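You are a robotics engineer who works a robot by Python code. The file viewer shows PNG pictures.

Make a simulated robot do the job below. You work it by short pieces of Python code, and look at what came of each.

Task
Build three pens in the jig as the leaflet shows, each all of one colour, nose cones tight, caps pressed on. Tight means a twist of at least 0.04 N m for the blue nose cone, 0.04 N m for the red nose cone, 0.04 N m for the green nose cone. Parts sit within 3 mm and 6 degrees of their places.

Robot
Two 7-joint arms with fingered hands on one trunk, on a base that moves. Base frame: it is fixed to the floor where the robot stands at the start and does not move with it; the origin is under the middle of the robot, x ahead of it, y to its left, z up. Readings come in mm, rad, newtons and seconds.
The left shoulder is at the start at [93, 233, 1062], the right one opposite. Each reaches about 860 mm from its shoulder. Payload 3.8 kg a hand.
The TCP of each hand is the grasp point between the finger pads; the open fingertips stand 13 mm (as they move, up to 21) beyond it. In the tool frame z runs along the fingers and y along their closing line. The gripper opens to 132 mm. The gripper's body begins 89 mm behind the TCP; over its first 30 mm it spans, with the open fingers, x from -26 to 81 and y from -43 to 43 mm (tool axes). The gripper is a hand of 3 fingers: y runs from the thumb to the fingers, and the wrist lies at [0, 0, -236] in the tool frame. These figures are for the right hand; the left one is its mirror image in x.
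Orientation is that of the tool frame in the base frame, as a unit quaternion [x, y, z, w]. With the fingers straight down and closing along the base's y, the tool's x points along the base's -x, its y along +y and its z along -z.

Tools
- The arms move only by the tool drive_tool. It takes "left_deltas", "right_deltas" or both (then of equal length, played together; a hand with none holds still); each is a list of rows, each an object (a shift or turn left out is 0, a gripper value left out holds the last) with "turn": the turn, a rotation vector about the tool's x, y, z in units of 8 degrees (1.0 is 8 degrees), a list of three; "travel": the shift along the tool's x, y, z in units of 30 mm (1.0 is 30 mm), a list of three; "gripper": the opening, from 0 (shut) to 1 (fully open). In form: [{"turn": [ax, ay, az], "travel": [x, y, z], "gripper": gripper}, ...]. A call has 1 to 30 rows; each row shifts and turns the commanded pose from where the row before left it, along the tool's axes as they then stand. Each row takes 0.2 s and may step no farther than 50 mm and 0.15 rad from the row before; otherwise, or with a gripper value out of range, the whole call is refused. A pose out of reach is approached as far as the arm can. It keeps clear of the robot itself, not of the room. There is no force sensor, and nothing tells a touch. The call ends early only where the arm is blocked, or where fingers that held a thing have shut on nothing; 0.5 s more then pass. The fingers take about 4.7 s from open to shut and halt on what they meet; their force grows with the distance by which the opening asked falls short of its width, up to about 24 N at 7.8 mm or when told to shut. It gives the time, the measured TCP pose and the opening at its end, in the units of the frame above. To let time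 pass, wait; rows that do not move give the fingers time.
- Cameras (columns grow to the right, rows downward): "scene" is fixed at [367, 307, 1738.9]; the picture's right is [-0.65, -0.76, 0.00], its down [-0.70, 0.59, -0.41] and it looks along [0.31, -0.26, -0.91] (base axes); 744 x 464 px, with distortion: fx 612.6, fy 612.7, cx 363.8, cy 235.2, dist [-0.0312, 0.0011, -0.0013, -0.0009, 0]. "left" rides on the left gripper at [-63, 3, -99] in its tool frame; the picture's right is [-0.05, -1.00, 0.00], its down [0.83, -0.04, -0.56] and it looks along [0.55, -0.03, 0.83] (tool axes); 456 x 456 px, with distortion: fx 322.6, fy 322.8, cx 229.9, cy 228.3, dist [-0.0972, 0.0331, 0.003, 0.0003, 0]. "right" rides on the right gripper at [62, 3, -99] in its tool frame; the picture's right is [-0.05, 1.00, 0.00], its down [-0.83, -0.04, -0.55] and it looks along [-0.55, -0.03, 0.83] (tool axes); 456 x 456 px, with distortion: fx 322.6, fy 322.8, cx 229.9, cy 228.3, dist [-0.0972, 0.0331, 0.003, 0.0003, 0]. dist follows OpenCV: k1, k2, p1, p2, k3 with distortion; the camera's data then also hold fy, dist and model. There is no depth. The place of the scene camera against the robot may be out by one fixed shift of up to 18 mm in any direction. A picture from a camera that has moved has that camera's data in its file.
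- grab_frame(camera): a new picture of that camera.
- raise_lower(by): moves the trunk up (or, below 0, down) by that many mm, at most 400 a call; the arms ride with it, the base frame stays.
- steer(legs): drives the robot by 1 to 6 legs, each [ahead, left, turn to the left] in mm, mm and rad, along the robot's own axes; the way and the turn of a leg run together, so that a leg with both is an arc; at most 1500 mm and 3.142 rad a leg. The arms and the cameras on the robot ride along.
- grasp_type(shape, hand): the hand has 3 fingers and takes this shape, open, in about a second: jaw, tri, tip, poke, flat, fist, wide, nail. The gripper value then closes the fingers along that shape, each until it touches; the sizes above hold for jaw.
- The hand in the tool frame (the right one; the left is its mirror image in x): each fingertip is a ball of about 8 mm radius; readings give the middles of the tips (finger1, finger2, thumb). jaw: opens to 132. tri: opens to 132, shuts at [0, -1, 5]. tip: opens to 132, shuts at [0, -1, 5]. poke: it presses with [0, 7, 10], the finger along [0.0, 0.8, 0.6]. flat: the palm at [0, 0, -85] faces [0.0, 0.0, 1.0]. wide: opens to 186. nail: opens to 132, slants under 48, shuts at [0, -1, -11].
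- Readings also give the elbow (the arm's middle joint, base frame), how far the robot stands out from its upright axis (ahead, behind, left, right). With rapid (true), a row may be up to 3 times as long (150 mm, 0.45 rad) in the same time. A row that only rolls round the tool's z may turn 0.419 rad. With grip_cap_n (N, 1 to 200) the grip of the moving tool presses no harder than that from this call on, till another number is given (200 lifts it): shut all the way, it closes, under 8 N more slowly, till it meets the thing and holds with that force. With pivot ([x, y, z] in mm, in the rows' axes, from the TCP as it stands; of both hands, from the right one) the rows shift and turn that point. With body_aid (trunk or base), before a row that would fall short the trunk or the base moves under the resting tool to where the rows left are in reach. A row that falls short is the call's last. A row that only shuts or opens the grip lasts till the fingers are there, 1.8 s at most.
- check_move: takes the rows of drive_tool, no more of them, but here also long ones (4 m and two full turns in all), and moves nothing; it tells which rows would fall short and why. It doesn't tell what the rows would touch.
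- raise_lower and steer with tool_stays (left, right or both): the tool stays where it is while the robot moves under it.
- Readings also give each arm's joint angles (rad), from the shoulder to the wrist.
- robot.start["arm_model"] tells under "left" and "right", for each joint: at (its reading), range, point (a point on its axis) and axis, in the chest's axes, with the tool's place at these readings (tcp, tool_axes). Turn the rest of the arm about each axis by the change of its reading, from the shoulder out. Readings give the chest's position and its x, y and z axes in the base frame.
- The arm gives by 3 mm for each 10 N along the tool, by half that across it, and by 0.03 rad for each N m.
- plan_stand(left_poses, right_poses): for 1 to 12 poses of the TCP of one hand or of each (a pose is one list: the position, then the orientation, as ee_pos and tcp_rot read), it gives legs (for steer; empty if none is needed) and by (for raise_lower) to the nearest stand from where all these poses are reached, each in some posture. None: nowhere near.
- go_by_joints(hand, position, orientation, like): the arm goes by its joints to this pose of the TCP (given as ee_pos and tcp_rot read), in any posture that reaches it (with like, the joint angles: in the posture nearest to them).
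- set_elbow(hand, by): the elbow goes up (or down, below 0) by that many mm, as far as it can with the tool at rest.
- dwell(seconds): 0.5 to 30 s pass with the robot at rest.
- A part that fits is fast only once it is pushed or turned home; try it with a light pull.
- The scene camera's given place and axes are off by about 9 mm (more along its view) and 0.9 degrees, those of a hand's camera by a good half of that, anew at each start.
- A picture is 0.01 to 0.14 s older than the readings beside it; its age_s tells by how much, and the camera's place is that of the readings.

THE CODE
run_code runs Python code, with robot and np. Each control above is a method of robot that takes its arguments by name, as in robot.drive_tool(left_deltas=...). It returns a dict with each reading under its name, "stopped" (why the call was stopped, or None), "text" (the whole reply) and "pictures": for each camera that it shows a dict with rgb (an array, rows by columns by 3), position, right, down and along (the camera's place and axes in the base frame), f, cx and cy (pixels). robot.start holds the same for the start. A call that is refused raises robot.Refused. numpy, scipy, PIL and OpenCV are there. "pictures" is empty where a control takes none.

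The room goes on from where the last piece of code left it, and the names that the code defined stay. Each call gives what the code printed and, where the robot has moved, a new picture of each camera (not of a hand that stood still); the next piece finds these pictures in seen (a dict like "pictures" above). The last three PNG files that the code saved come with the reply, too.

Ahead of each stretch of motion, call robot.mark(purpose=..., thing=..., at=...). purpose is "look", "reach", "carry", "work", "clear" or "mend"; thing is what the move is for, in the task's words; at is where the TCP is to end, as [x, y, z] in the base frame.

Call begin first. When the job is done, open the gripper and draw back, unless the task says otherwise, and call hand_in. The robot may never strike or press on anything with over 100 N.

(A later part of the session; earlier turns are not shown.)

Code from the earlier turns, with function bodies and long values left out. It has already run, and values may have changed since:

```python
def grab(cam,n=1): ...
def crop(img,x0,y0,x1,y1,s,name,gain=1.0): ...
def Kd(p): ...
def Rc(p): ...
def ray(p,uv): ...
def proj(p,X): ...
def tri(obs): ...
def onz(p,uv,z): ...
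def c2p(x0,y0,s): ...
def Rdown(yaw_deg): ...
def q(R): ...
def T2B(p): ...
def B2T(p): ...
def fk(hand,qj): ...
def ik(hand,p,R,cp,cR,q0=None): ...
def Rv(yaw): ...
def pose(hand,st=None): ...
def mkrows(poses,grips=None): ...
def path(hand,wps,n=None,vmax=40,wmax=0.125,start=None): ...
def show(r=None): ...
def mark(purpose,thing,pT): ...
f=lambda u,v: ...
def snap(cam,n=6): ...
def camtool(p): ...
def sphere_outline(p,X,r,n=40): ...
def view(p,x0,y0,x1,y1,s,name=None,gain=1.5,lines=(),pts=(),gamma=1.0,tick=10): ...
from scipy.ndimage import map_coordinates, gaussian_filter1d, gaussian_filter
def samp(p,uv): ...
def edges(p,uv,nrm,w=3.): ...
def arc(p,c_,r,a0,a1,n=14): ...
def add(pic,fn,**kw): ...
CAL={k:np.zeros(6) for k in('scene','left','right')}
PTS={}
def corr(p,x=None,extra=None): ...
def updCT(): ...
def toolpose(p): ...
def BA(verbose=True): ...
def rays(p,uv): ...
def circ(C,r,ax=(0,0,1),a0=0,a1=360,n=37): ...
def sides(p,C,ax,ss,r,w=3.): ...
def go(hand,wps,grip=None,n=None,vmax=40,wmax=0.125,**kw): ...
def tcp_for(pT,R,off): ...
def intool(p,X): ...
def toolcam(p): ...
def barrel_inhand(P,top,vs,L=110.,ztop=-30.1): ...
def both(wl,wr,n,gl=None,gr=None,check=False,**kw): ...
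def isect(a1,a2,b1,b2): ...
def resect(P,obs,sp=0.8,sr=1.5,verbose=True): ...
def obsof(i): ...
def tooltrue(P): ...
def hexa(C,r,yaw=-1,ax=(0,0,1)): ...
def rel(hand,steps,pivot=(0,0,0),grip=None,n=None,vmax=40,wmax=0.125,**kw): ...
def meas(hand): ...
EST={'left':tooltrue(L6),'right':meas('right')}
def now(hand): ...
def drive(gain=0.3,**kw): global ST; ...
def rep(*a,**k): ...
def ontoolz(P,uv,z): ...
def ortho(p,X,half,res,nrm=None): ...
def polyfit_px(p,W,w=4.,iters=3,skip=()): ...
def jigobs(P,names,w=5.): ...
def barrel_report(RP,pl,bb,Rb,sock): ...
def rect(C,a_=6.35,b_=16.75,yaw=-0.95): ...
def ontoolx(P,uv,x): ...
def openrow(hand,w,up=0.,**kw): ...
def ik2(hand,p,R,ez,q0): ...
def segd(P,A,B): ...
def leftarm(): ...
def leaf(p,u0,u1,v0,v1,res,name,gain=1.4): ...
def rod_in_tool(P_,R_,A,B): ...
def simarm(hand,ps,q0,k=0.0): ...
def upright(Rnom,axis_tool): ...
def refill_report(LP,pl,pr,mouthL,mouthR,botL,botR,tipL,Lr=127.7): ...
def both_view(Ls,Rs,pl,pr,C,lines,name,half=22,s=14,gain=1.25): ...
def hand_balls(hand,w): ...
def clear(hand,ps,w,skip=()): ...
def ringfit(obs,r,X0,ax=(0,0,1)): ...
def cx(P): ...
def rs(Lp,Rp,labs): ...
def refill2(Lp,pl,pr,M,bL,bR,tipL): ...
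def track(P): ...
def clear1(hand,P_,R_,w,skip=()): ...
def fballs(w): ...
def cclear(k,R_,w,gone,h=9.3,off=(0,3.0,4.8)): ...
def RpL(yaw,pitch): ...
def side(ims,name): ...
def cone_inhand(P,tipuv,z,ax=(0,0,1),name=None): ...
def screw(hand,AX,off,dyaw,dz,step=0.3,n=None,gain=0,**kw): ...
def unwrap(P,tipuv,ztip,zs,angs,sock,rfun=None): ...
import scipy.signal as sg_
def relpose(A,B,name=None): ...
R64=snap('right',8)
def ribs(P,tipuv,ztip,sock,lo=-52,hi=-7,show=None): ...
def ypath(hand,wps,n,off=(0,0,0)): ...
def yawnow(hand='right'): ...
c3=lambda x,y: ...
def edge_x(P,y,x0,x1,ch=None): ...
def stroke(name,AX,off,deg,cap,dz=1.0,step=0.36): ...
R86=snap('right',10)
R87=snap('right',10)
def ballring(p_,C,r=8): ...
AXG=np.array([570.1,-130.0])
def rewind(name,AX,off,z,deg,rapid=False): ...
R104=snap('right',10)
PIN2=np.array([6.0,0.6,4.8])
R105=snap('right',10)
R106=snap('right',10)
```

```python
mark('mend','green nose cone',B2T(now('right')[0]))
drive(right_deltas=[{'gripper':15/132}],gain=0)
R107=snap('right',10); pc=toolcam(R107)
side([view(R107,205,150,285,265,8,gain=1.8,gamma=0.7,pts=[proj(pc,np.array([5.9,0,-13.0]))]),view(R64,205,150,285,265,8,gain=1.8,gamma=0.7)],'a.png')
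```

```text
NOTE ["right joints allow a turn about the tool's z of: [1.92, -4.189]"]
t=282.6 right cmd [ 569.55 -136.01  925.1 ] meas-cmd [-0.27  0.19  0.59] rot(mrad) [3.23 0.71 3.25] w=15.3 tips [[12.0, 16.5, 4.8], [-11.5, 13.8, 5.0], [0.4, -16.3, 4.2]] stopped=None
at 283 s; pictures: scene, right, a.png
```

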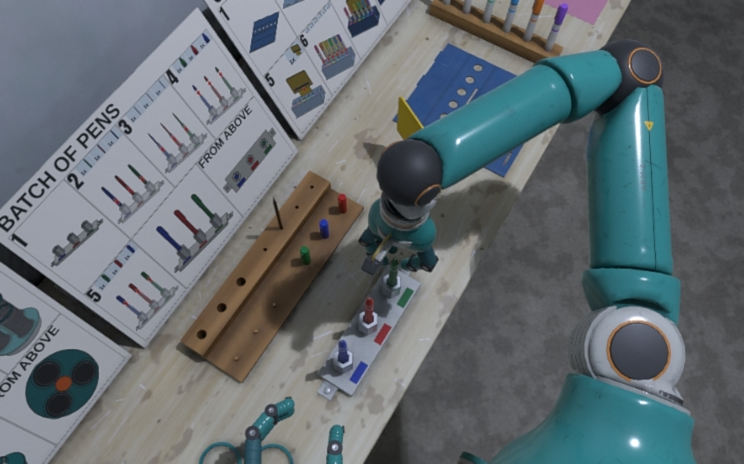

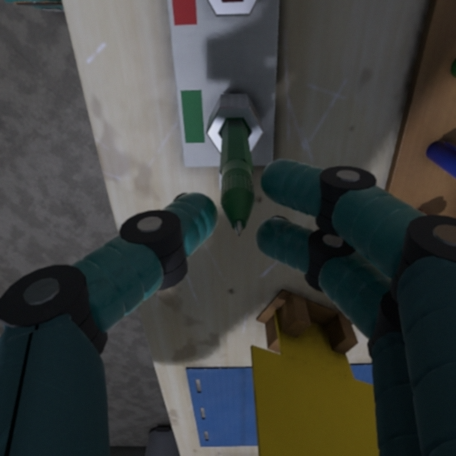

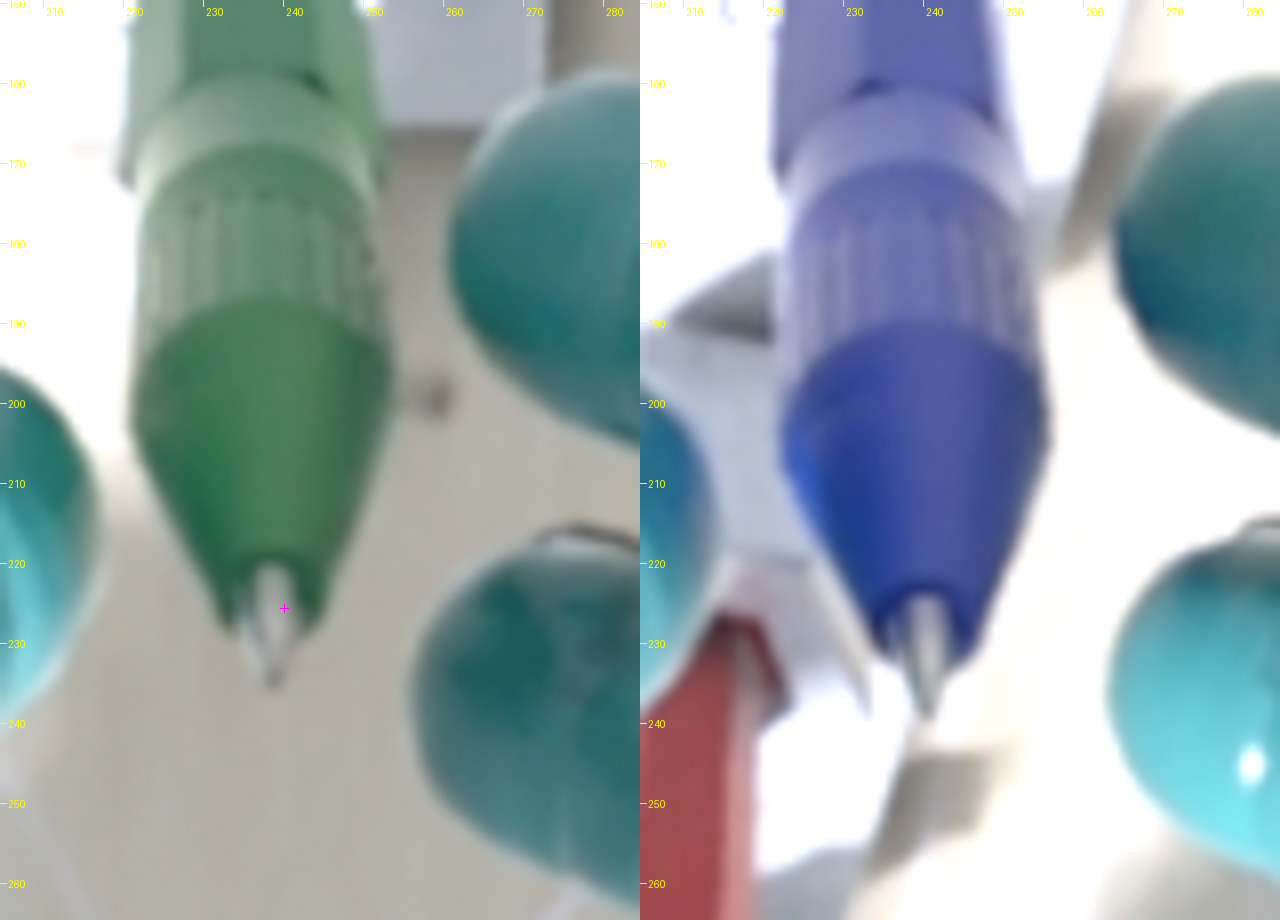

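```python
mark('work','green nose cone',tcp_for([*AXG,920.3],Rv(-148),PIN2))
drive(right_deltas=[{'gripper':0.0}],grip_cap_n=12,gain=0); R108=snap('right',8)
screw('right',AXG,PIN2,50,(0.,0.),n=5); R109=snap('right',10)
screw('right',AXG,PIN2,8.5,(0.,0.),n=2); R110=snap('right',10)
side([view(x,215,155,265,245,11,gain=1.7,gamma=0.75) for x in (R108,R109,R110)],'a.png')
```

```text
NOTE ["right joints allow a turn about the tool's z of: [1.92, -4.189]"]
t=284.1 right cmd [ 569.55 -136.01  925.1 ] meas-cmd [-0.75  0.14  0.34] rot(mrad) [3.24 0.74 3.56] w=4.6 tips [[13.0, 11.6, 4.7], [-12.4, 0.8, 2.5], [0.6, -10.3, 2.8]] stopped=None
yaw -89.5 -> -139.5 pivot from [ 570.1 -130.   920.3] rows 5
NOTE ["right joints allow a turn about the tool's z of: [1.047, -5.061]"]
t=285.5 right cmd [ 565.15 -133.44  925.1 ] meas-cmd [ 0.49  0.15 -0.05] rot(mrad) [ 4.21 -2.09  1.82] w=3.6 tips [[12.0, 9.9, 4.1], [-12.4, 0.8, 2.5], [0.6, -10.3, 2.8]] stopped=None
yaw -139.5 -> -148.0 pivot from [ 570.1 -130.   920.3] rows 2
NOTE ["right joints allow a turn about the tool's z of: [0.873, -5.061]"]
t=286.2 right cmd [ 564.69 -132.67  925.1 ] meas-cmd [-0.81  0.88 -0.42] rot(mrad) [ 2.24 -1.36  3.27] w=3.6 tips [[12.0, 9.9, 4.1], [-12.4, 0.8, 2.5], [0.6, -10.3, 2.8]] stopped=None
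at 286 s; pictures: scene, right, a.png
```

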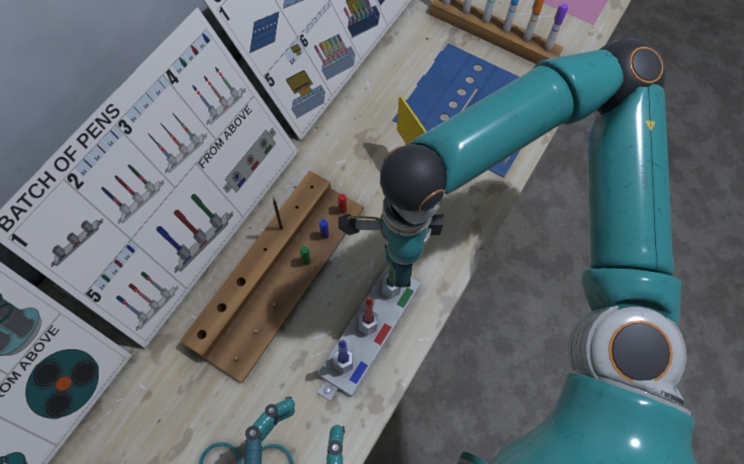

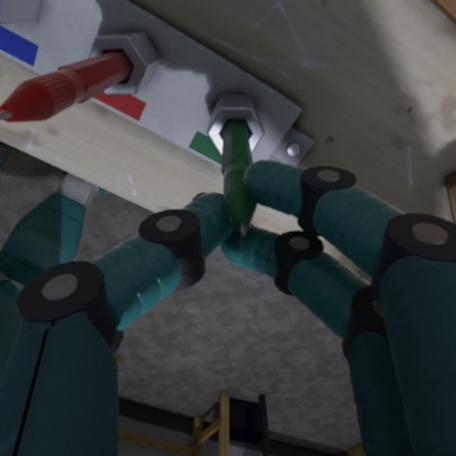

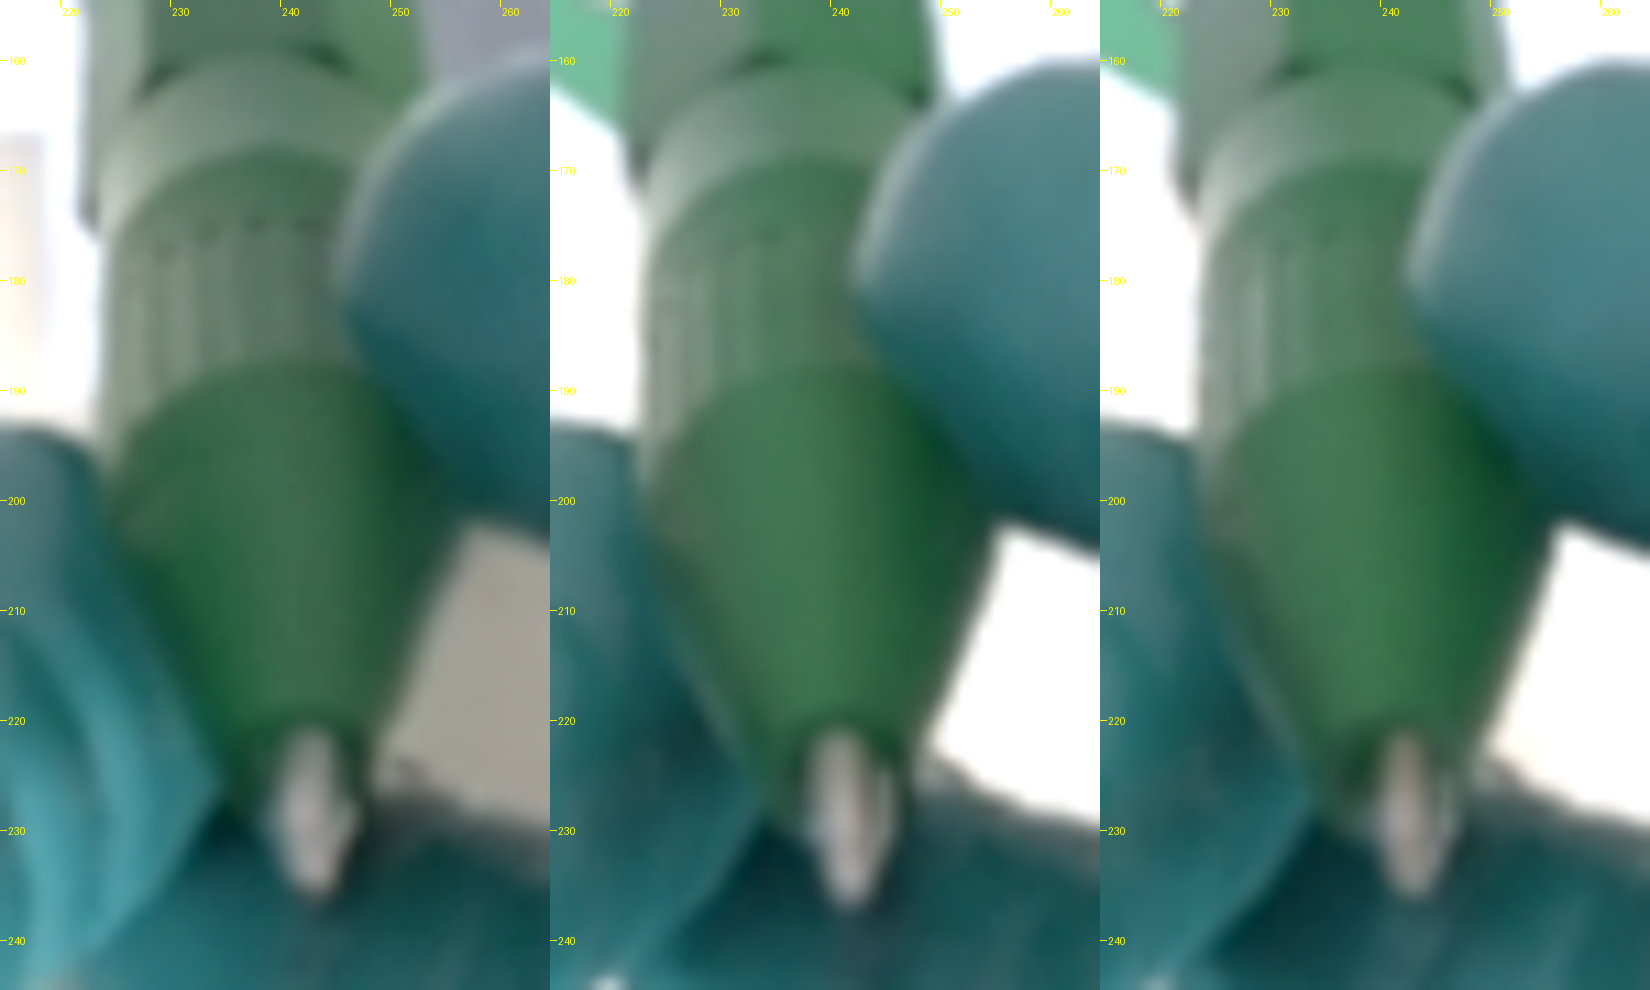

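```python
screw('right',AXG,PIN2,34,(0.,0.),n=4); R111=snap('right',10)
screw('right',AXG,PIN2,8.5,(0.,0.),n=2); R112=snap('right',10)
side([view(x,215,155,265,245,11,gain=1.7,gamma=0.75) for x in (R110,R111,R112)],'a.png')
```

```text
yaw -148.0 -> -182.0 pivot from [ 570.1 -130.   920.3] rows 4
NOTE ["right joints allow a turn about the tool's z of: [0.175, -5.76]"]
t=287.4 right cmd [ 564.12 -129.19  925.1 ] meas-cmd [-0.1   1.18  0.18] rot(mrad) [1.74 3.88 4.82] w=3.3 tips [[11.8, 10.3, 6.1], [-12.4, 0.8, 2.5], [-0.4, -9.4, 3.6]] stopped=None
yaw -182.0 -> -190.5 pivot from [ 570.1 -130.   920.3] rows 2
NOTE ["right joints allow a turn about the tool's z of: [0.0, -5.934]"]
t=288.2 right cmd [ 564.31 -128.32  925.1 ] meas-cmd [-0.04  0.56  0.2 ] rot(mrad) [-1.29  3.04  1.39] w=3.1 tips [[11.5, 10.9, 5.3], [-12.4, 0.8, 2.5], [-0.4, -9.4, 3.6]] stopped=None
at 288 s; pictures: scene, right, a.png
```

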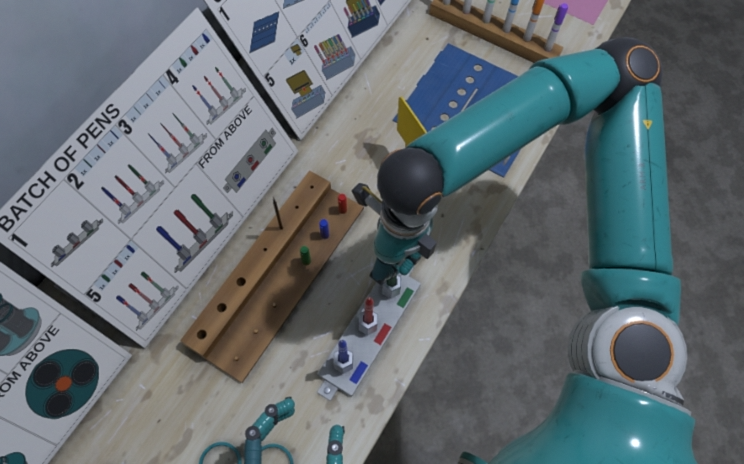

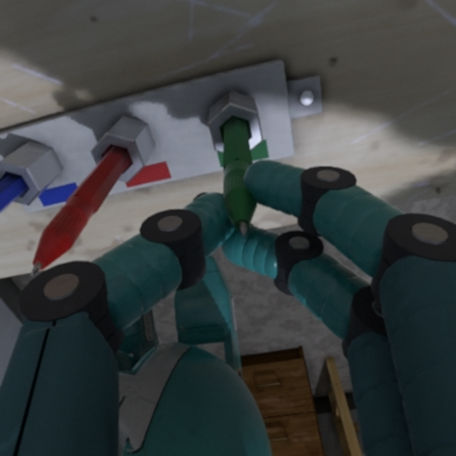

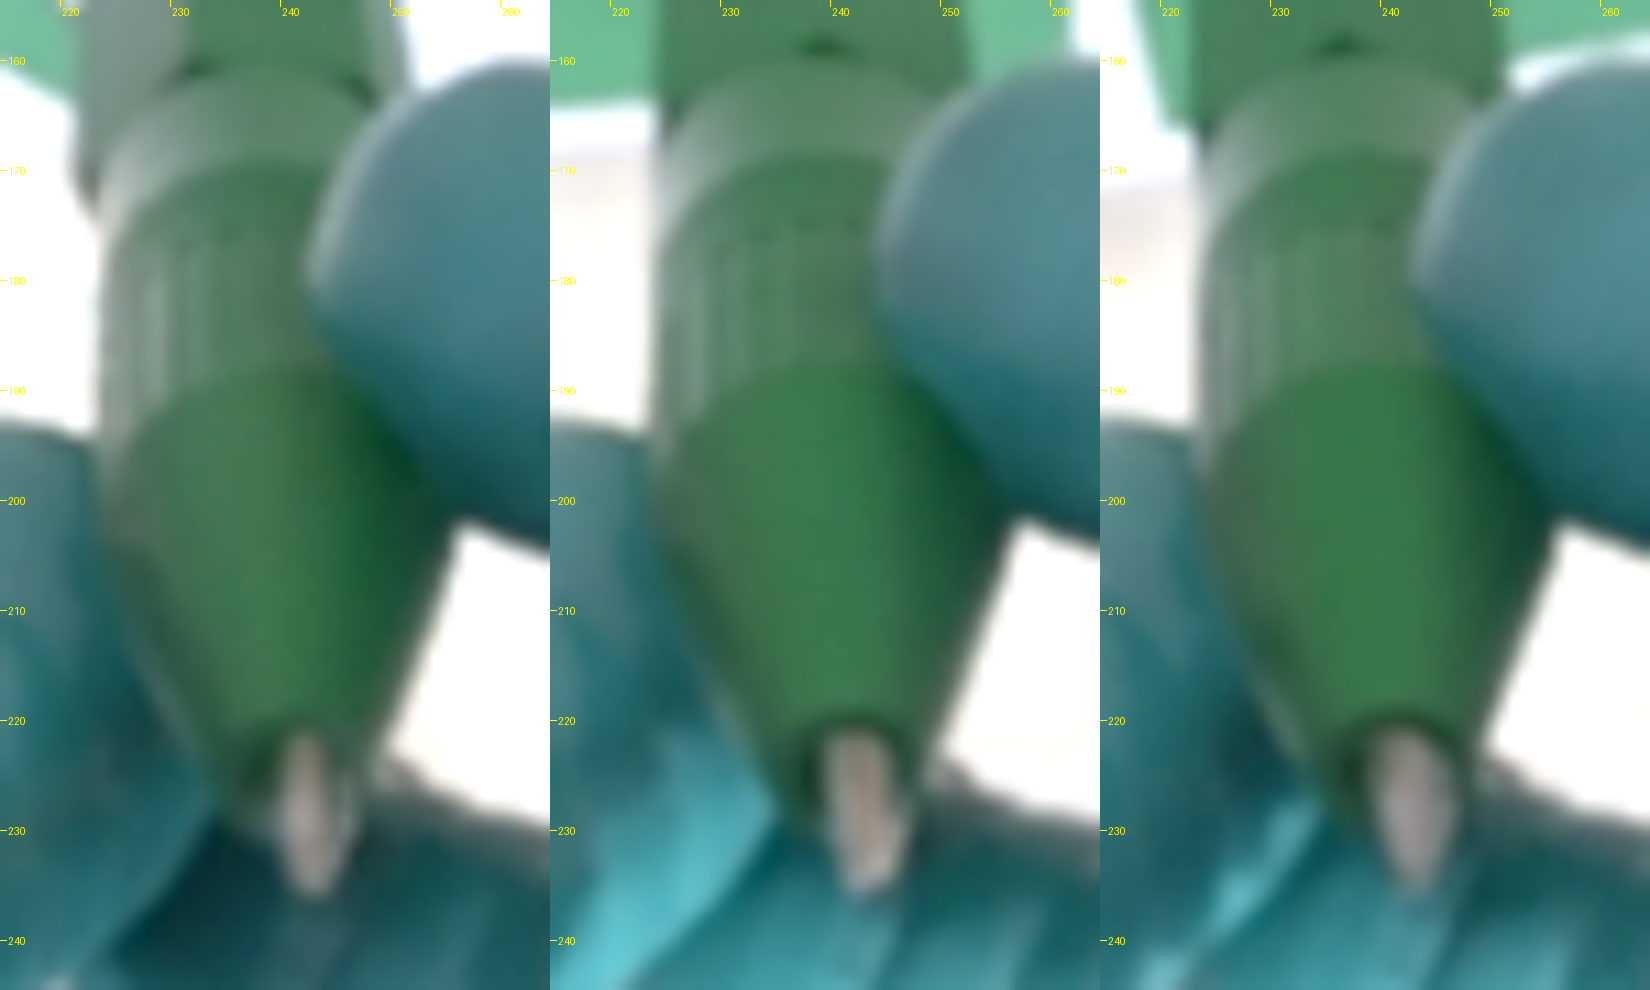

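```python
side([ribs(P,uv,937.9,AXG,lo=5,hi=55) for P,uv in ((R108,(241.8,225.3)),(R109,(240.5,225.5)),(R110,(241.2,225.5)),(R111,(242.1,225.0)),(R112,(241.3,224.8)))],'a.png')
for P in (R108,R109,R110,R111,R112):
    e=np.mean([edge_x(P,y,219,228) for y in (182,184,186,188)]); xs=np.arange(0,16,0.1)
    v=samp(P,np.stack(np.meshgrid(e+xs,np.arange(181,187.1,1)),-1)).mean(0)[:,0]; v=v-gaussian_filter1d(v,18)
    print(round(e,2),xs[sg_.find_peaks(v,prominence=0.4)[0]])
```

```text
az 90.3 rib phase 3.7 amp 0.99 hex corners [-18.5] rib-hex [7.2] world hex [11.8] world rib 4.0
az 40.6 rib phase 7.3 amp 0.93 hex corners [-43.5  15. ] rib-hex [5.8 7.3] world hex [57.1 55.6] world rib 2.9
az 31.8 rib phase 10.4 amp 1.30 hex corners [-33.5  27.5] rib-hex [13.9 12.9] world hex [58.3 59.3] world rib 12.2
az -1.9 rib phase 2.0 amp 0.87 hex corners [1.] rib-hex [1.] world hex [59.1] world rib 0.2
az -10.1 rib phase 5.6 amp 0.77 hex corners [7.] rib-hex [13.6] world hex [56.9] world rib 10.5
223.39 [ 3.7  7.7 12.2]
222.6 [ 3.1  5.7  9.7 14.2]
223.01 [ 5.9  9.7 14.3]
223.58 [ 4.4  8.1 12.4]
223.05 [ 3.3  6.5 10.4 14.9]
at 288 s; pictures: a.png
```

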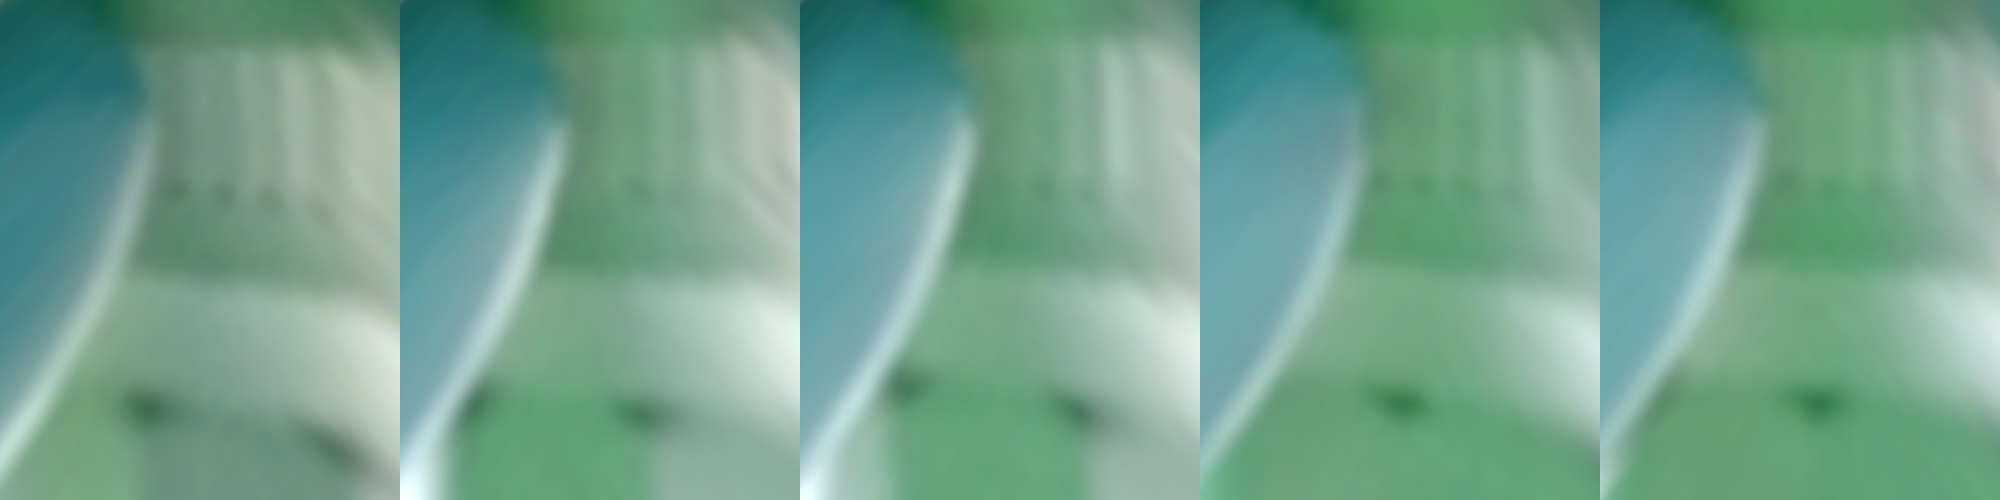

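```python
CAP={'R':np.array([709.8,-211.9]),'B':np.array([710.9,-156.8]),'G':np.array([711.9,-101.9])}
OFC=np.array([0,2.5,4.8])
for k in 'GRB':
    o=[]
    for yaw in (-140,-130,-120,-112,-100,-90,-80,-5,90,100,112,125,140):
        R_=Rv(yaw); ps_=[(T2B(tcp_for([*CAP[k],z],R_,OFC)),R_) for z in (880,846)]
        c_=clear('right',ps_,14,skip=('cap'+k,)); m_=min(c_,key=c_.get); o.append((yaw,c_[m_],m_))
    print(k,o)
side([view(R87,135,260,295,375,5,gain=1.7,gamma=0.7),view(R104,0,185,180,330,4,gain=1.7,gamma=0.7)],'a.png')
S=grab('scene',12); side([view(S,145,115,295,280,6,gain=1.5,gamma=0.8)],'b.png')
side([view(R86,150,370,456,456,5,gain=1.7,gamma=0.8)],'c.png')
```

```text
G [(-140, 11, 'K'), (-130, 8, 'K'), (-120, 9, 'K'), (-112, 11, 'K'), (-100, 9, 'K'), (-90, 8, 'K'), (-80, 10, 'K'), (-5, 7, 'capB'), (90, 9, 'K'), (100, 17, 'K'), (112, 20, 'capB'), (125, 15, 'capB'), (140, 9, 'K')]
R [(-140, 19, 'capB'), (-130, 24, 'K'), (-120, 25, 'K'), (-112, 29, 'K'), (-100, 31, 'capB'), (-90, 28, 'capB'), (-80, 25, 'capB'), (-5, 12, 'capB'), (90, 28, 'capB'), (100, 31, 'capB'), (112, 33, 'capB'), (125, 26, 'capB'), (140, 18, 'capB')]
B [(-140, 6, 'K'), (-130, 14, 'K'), (-120, 18, 'capR'), (-112, 21, 'capR'), (-100, 20, 'K'), (-90, 16, 'K'), (-80, 14, 'K'), (-5, 7, 'capR'), (90, 21, 'K'), (100, 14, 'K'), (112, 8, 'K'), (125, 7, 'K'), (140, 10, 'capR')]
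at 288 s; pictures: a.png, b.png, c.png
```

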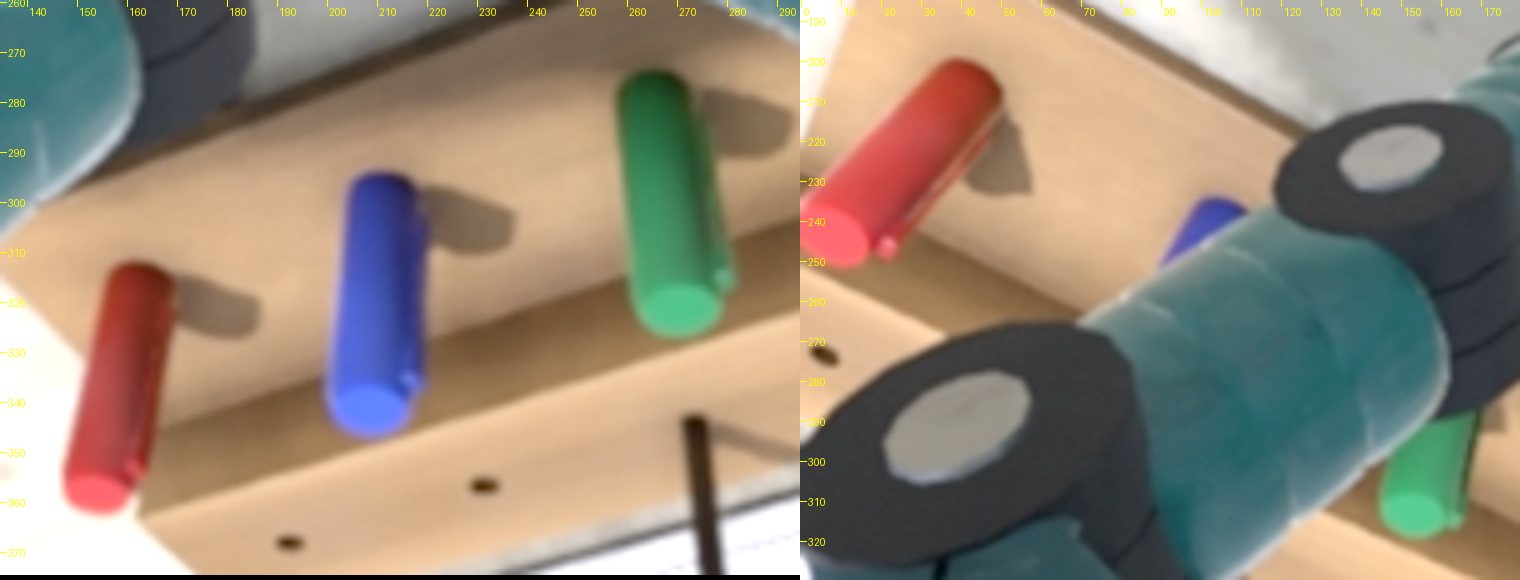

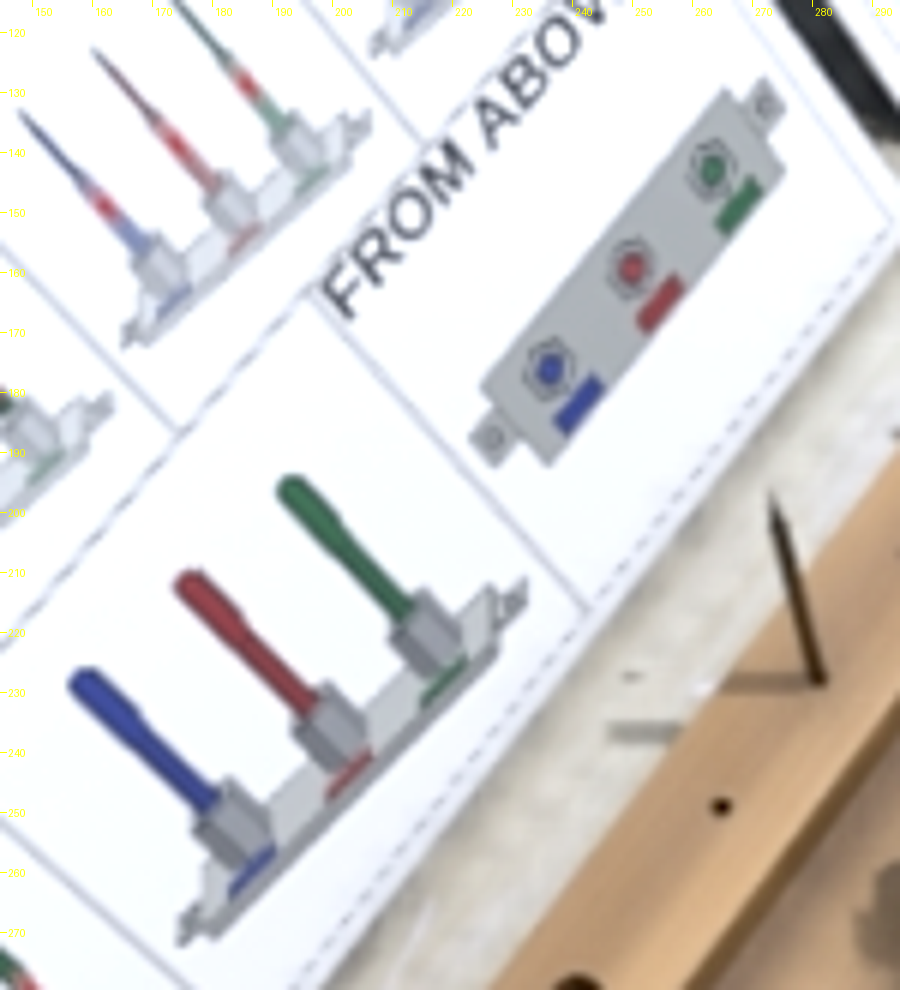

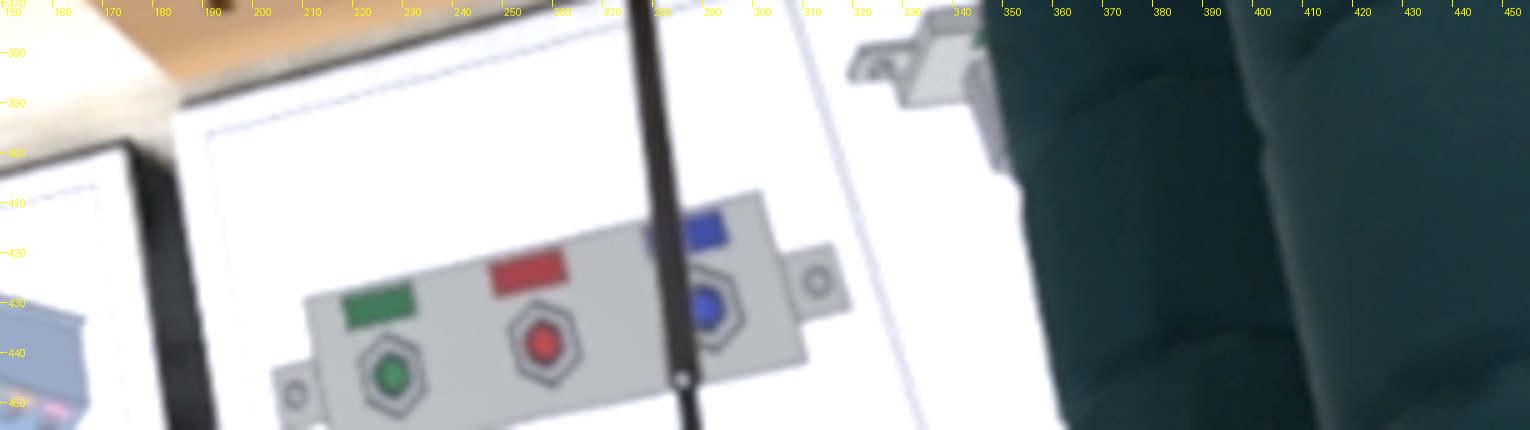

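```python
pS=corr(dict(S,cam='scene')) if 'scene' in CAL else S
XA,_=tri([(pS,(250,159.3)),(corr(R86),(258.3,438))]); print(B2T(XA))
XF=XA+T2B([15,150,35])
for nm,X in (('a.png',XA),('b.png',XF)):
    cand=[]
    for k_,v in list(globals().items()):
        if isinstance(v,dict) and 'rgb' in v and v.get('cam') in ('left','right') and k_[0] in 'RL' and k_[1:2].isdigit():
            p_=corr(v); d=(X-p_['position'])@p_['along']
            if d>50:
                u=proj(p_,X); cosv=d/np.linalg.norm(X-p_['position'])
                if 15<u[0]<441 and 15<u[1]<445 and cosv>0.6:
                    px=v['rgb'][int(u[1])-12:int(u[1])+12,int(u[0])-12:int(u[0])+12].astype(float).mean((0,1))
                    if px[0]>0.8*px[1]: cand.append((round(d),k_,u))
    cand.sort(key=lambda c:c[0]); print([(c[0],c[1]) for c in cand[:10]])
    side([view(globals()[k_],u[0]-70,u[1]-55,u[0]+70,u[1]+55,6,gain=1.3,gamma=0.9) for d,k_,u in cand[:2]],nm)
```

```text
[ 874.84 -190.59  864.08]
[(171, 'L25'), (188, 'L29'), (244, 'L18'), (244, 'L19'), (268, 'L17'), (285, 'L20'), (332, 'L16'), (342, 'R11'), (346, 'R88'), (347, 'R86')]
[(177, 'R10'), (231, 'L16'), (332, 'R6'), (535, 'R1'), (607, 'R0')]
at 288 s; pictures: a.png, b.png
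```

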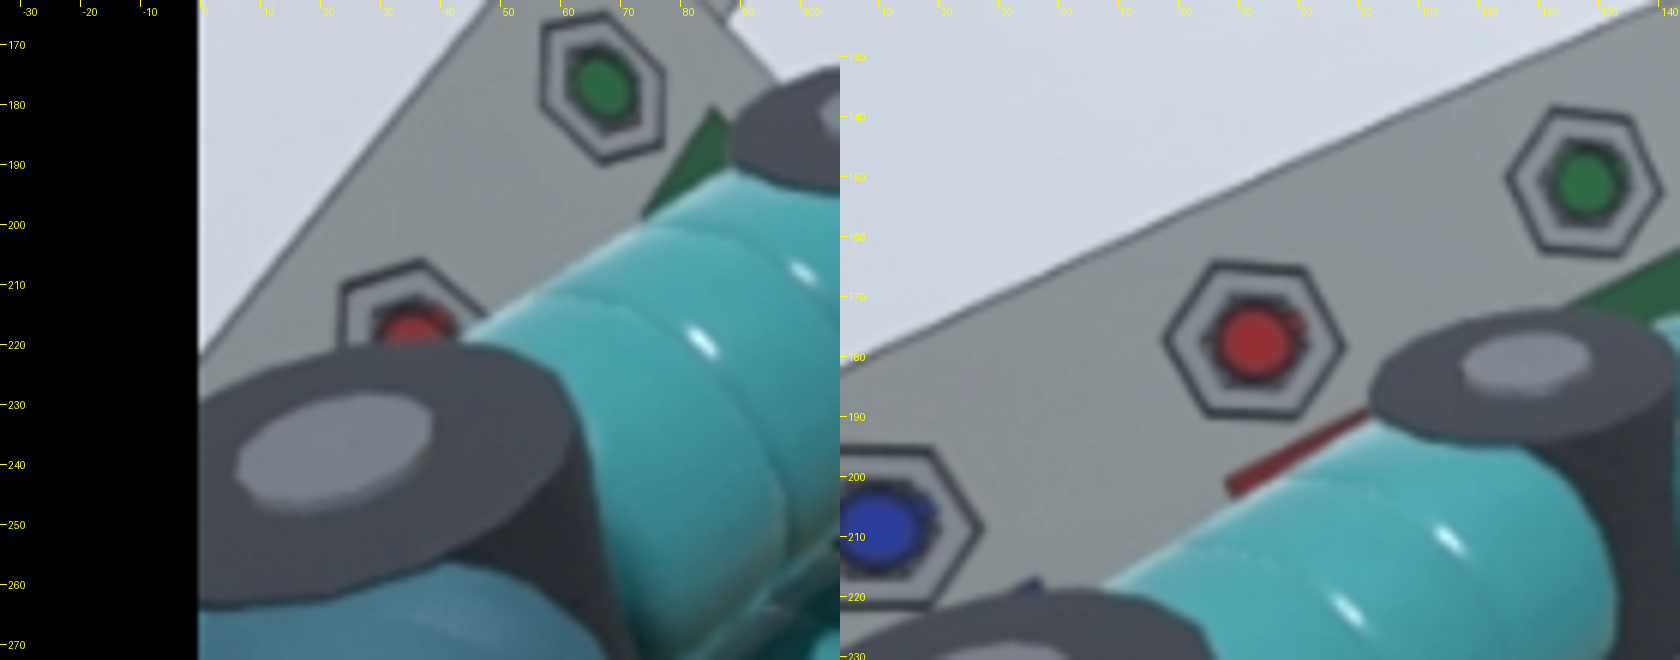

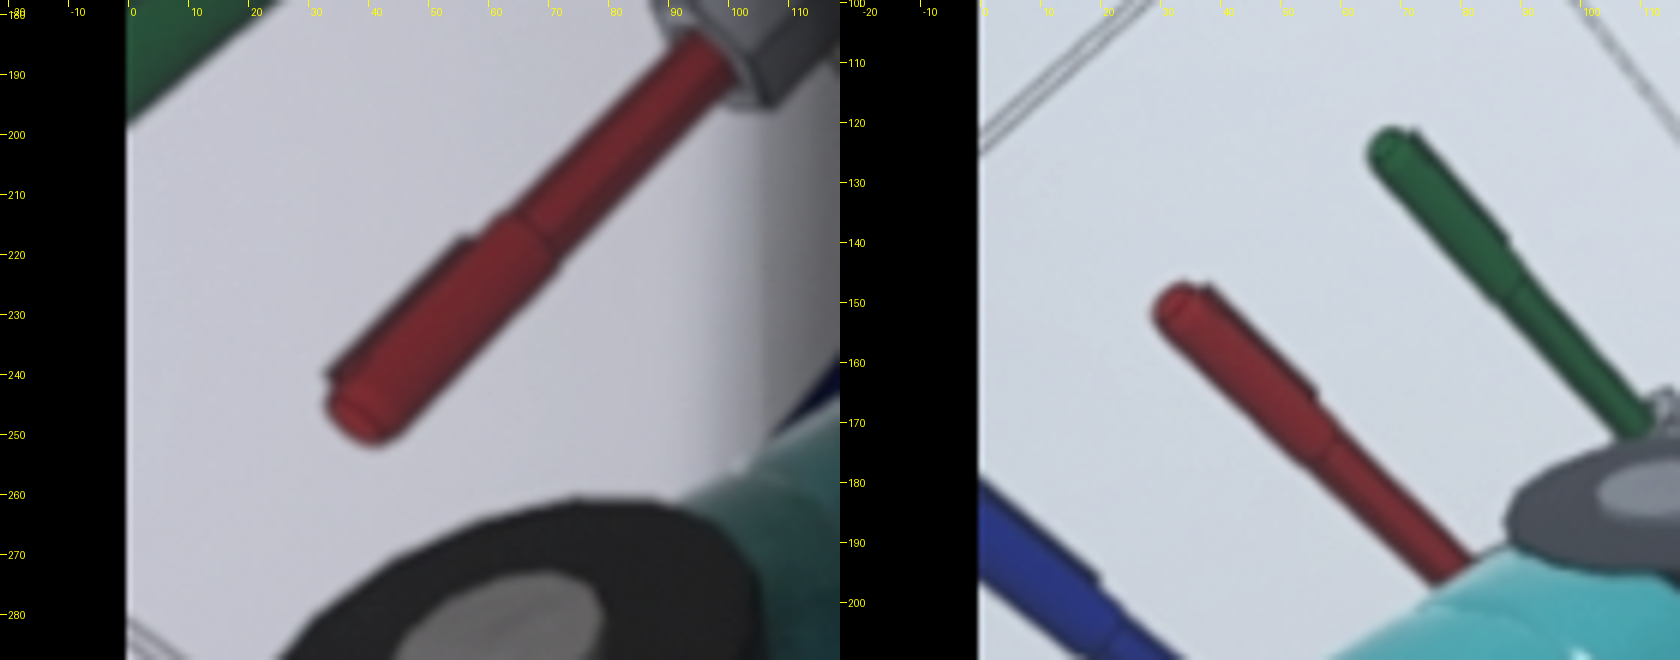

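```python
mark('clear','green nose cone',(564,-128,962))
drive(right_deltas=[{'gripper':17/132}],gain=0.3)
OFC=np.array([0,2.4,4.8]); c0=B2T(now('right')[0]+now('right')[1]@OFC); y0=yawnow()-360
ps=ypath('right',[(0,None,y0),(0.22,[c0[0],c0[1],958],y0+4),(0.55,[640,-118,948],-140),(0.85,[704,-103,902],-114),(1,[*CAP['G'],876],-112)],15,OFC)
print(y0,clear('right',ps[2:],17)); t_=robot.check_move(right_deltas=mkrows(ps))['text']; print(t_[:100])
mark('reach','green cap',tcp_for([*CAP['G'],846],Rv(-112),OFC))
if t_.startswith('every'):
    try: drive(right_deltas=mkrows(ps))
    except robot.Refused: drive(right_deltas=mkrows(ps),rapid=True)
    R113=snap('right',8); L113=snap('left',6)
    pr=corr(R113); names=['capG','capB','peg1','peg2','holeR','refKb','refGb','refBb','refRb']
    view(R113,0,0,456,456,3,'a.png',pts=[proj(pr,PTS[k]) for k in names],tick=20,gamma=0.8)
    side([view(L113,185,50,255,245,6,gain=1.4,gamma=0.7)],'b.png')
```

```text
NOTE ["right joints allow a turn about the tool's z of: [0.0, -5.934]"]
t=289.7 right cmd [ 564.31 -128.32  925.1 ] meas-cmd [-0.03  0.57  0.17] rot(mrad) [ 0.13  3.09 -0.12] w=16.5 tips [[12.3, 16.6, 5.5], [-12.1, 15.7, 5.2], [-0.2, -17.9, 4.7]] stopped=None
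max step 22.7 max turn 0.184
-190.50207112262035 {'K': 10, 'penR': 26, 'penG': 3, 'penB': 86, 'capR': 79, 'capB': 28, 'capG': 14, 'hub': 290, 'peg1': 94, 'peg2': 137, 'peg3': 183, 'lefthand': 164}
every row is in reach
right fingertips at the last pose, as now bent (base frame): [[724.0, 132.0, 8
NOTE ["right joints allow a turn about the tool's z of: [1.571, -4.363]"]
t=293.0 right cmd [ 709.67 -101.    880.8 ] meas-cmd [0.2  1.11 0.2 ] rot(mrad) [ 3.11 -0.49  3.07] w=15.9 tips [[12.1, 15.5, 4.1], [-12.1, 15.7, 5.2], [-0.2, -17.9, 4.7]] stopped=None
at 293 s; pictures: scene, right, a.png, b.png
```

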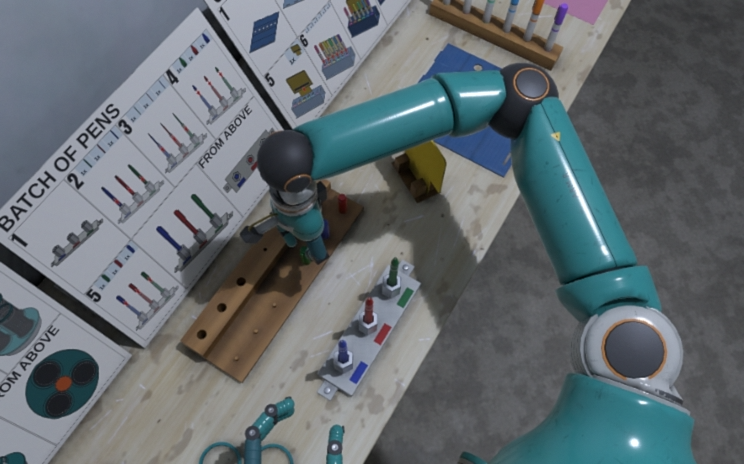

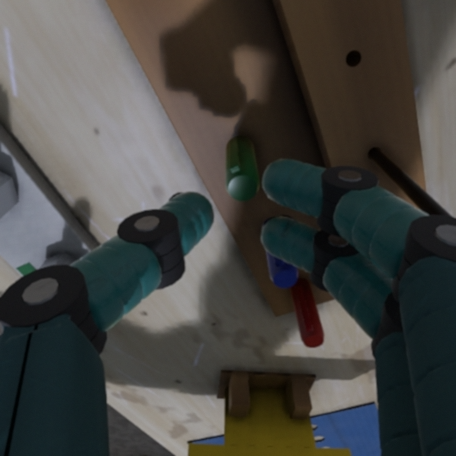

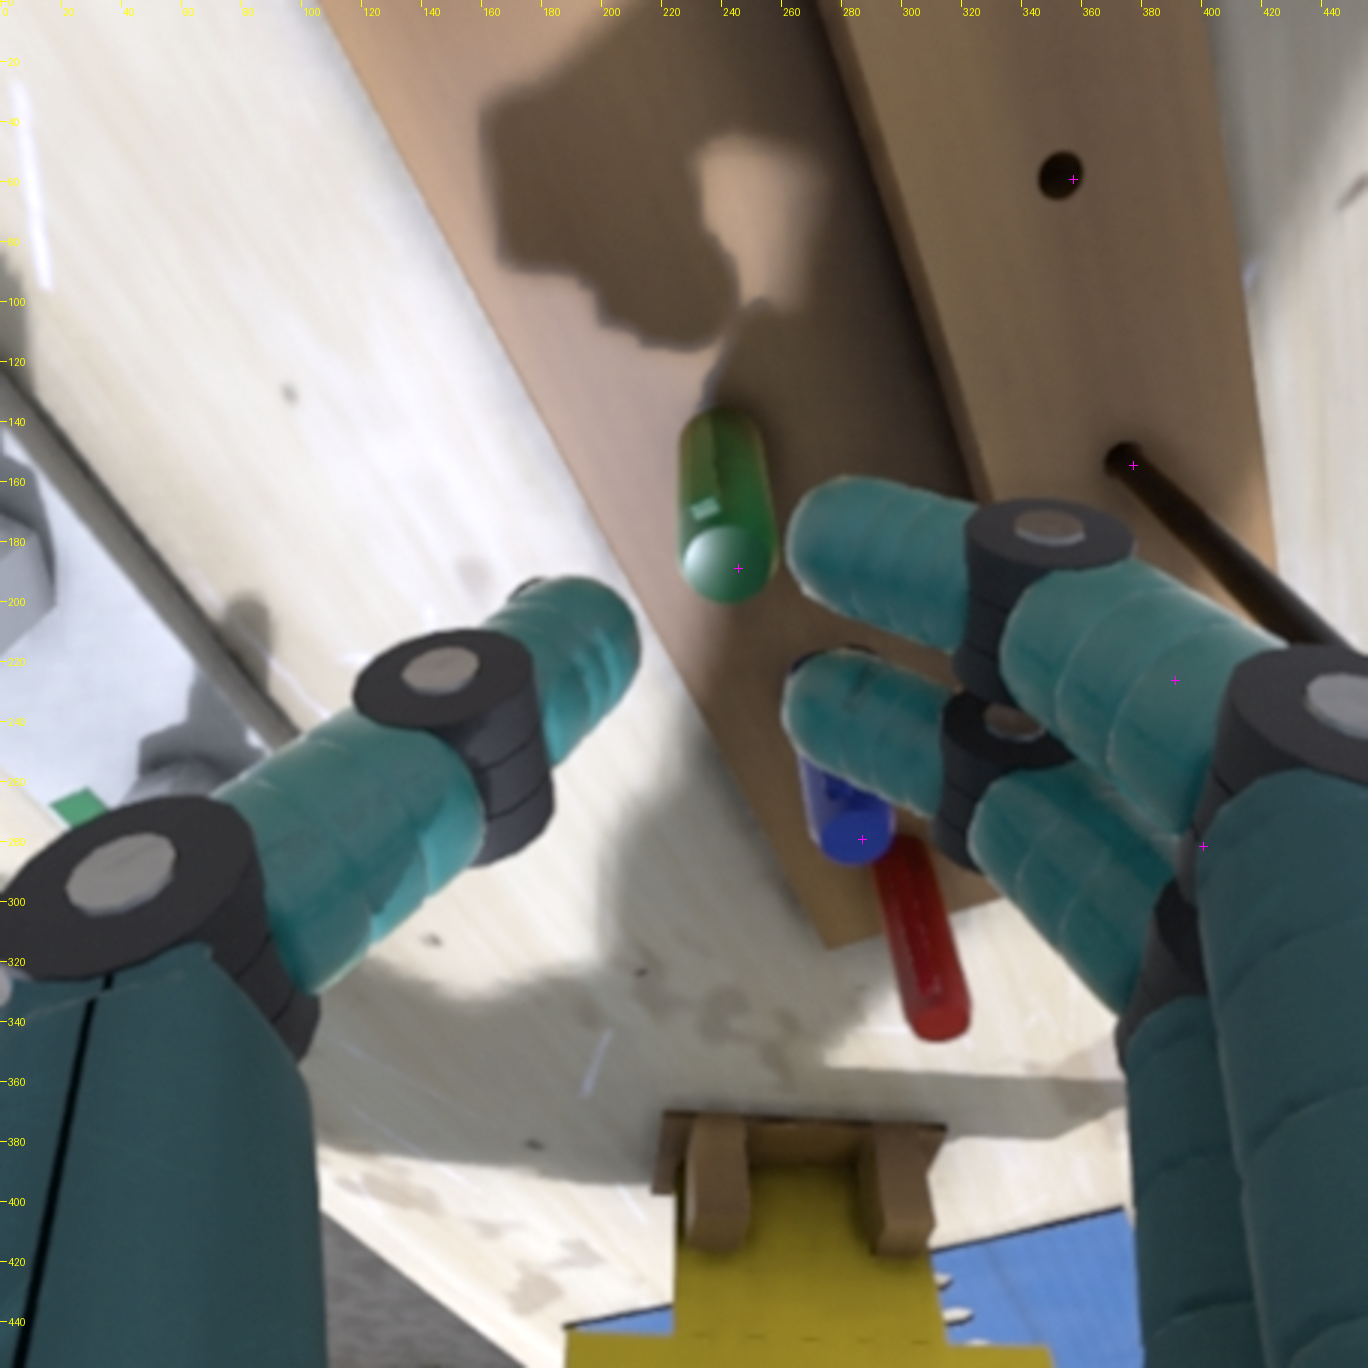

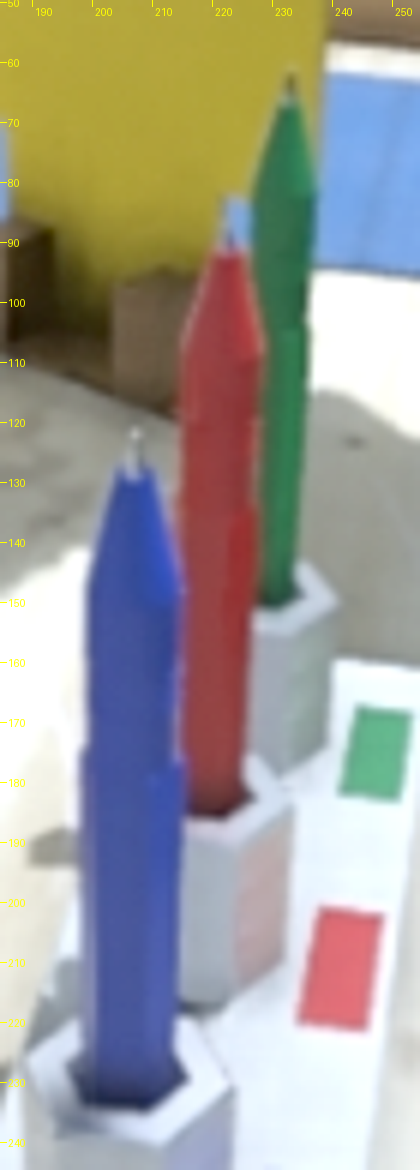

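```python
pr=resect(R113,{'capG':c3(728,565),'capB':c3(855,838),'refRb' if np.linalg.norm(proj(pr,PTS['refRb'])-(357,59))<5 else 'refGb' if np.linalg.norm(proj(pr,PTS['refGb'])-(357,59))<5 else 'refBb':c3(1060,175),'refKb':c3(1123,461)})
Pt,Rt=tooltrue(R113); print(B2T(Pt),B2T(EST['right'][0]),Rt.T@(PTS['capG']-Pt),B2T(PTS['capG']))
Ct=B2T(onz(pr,c3(728,565),855.5)); print(Ct)
ls=[proj(pr,circ(T2B(Ct),6.3)),proj(pr,circ(T2B([*Ct[:2],808.3]),7.4)),proj(pr,circ(T2B([*Ct[:2],850]),7.2))]
side([view(R113,215,125,270,210,11,gain=2.2,gamma=0.7),view(R113,215,125,270,210,11,gain=2.2,gamma=0.7,lines=ls)],'a.png')
p87=resect(R87,jigobs(R87,['labR','labB','labG','sockR','sockG','sockB']))
print('clip',[B2T(x) if i==0 else x for i,x in enumerate(tri([(pr,c3(705,509)),(p87,(279.6,314.8))]))],'top',[B2T(x) if i==0 else x for i,x in enumerate(tri([(pr,c3(728,565)),(p87,(270.3,321.7))]))])
```

```text
resect [ 1.28 -0.64  0.32  0.65 -2.42 -2.07] rms 0.26
[ 710.72 -100.56  880.57] [ 709.73 -100.67  880.86] [-0.9   1.67 25.12] [ 711.99 -101.93  855.45]
[ 712.12 -101.91  855.5 ]
  labR [-0.28 -0.  ] 0.15;  labB [-0.44  0.13] 0.21;  labG [-0.82  0.13] 0.19;  sockR [0.23 1.52] 0.21;  sockG [-1.37  2.  ] 0.23;  sockB [1.54 1.21] 0.19;
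resect [-0.18 -0.04 -2.16  0.32 -0.74  1.14] rms 0.53
clip [array([712.11, -94.19, 851.86]), [0.23, 0.23]] top [array([ 712.08, -102.15,  855.25]), [0.11, 0.11]]
at 293 s; pictures: a.png
```

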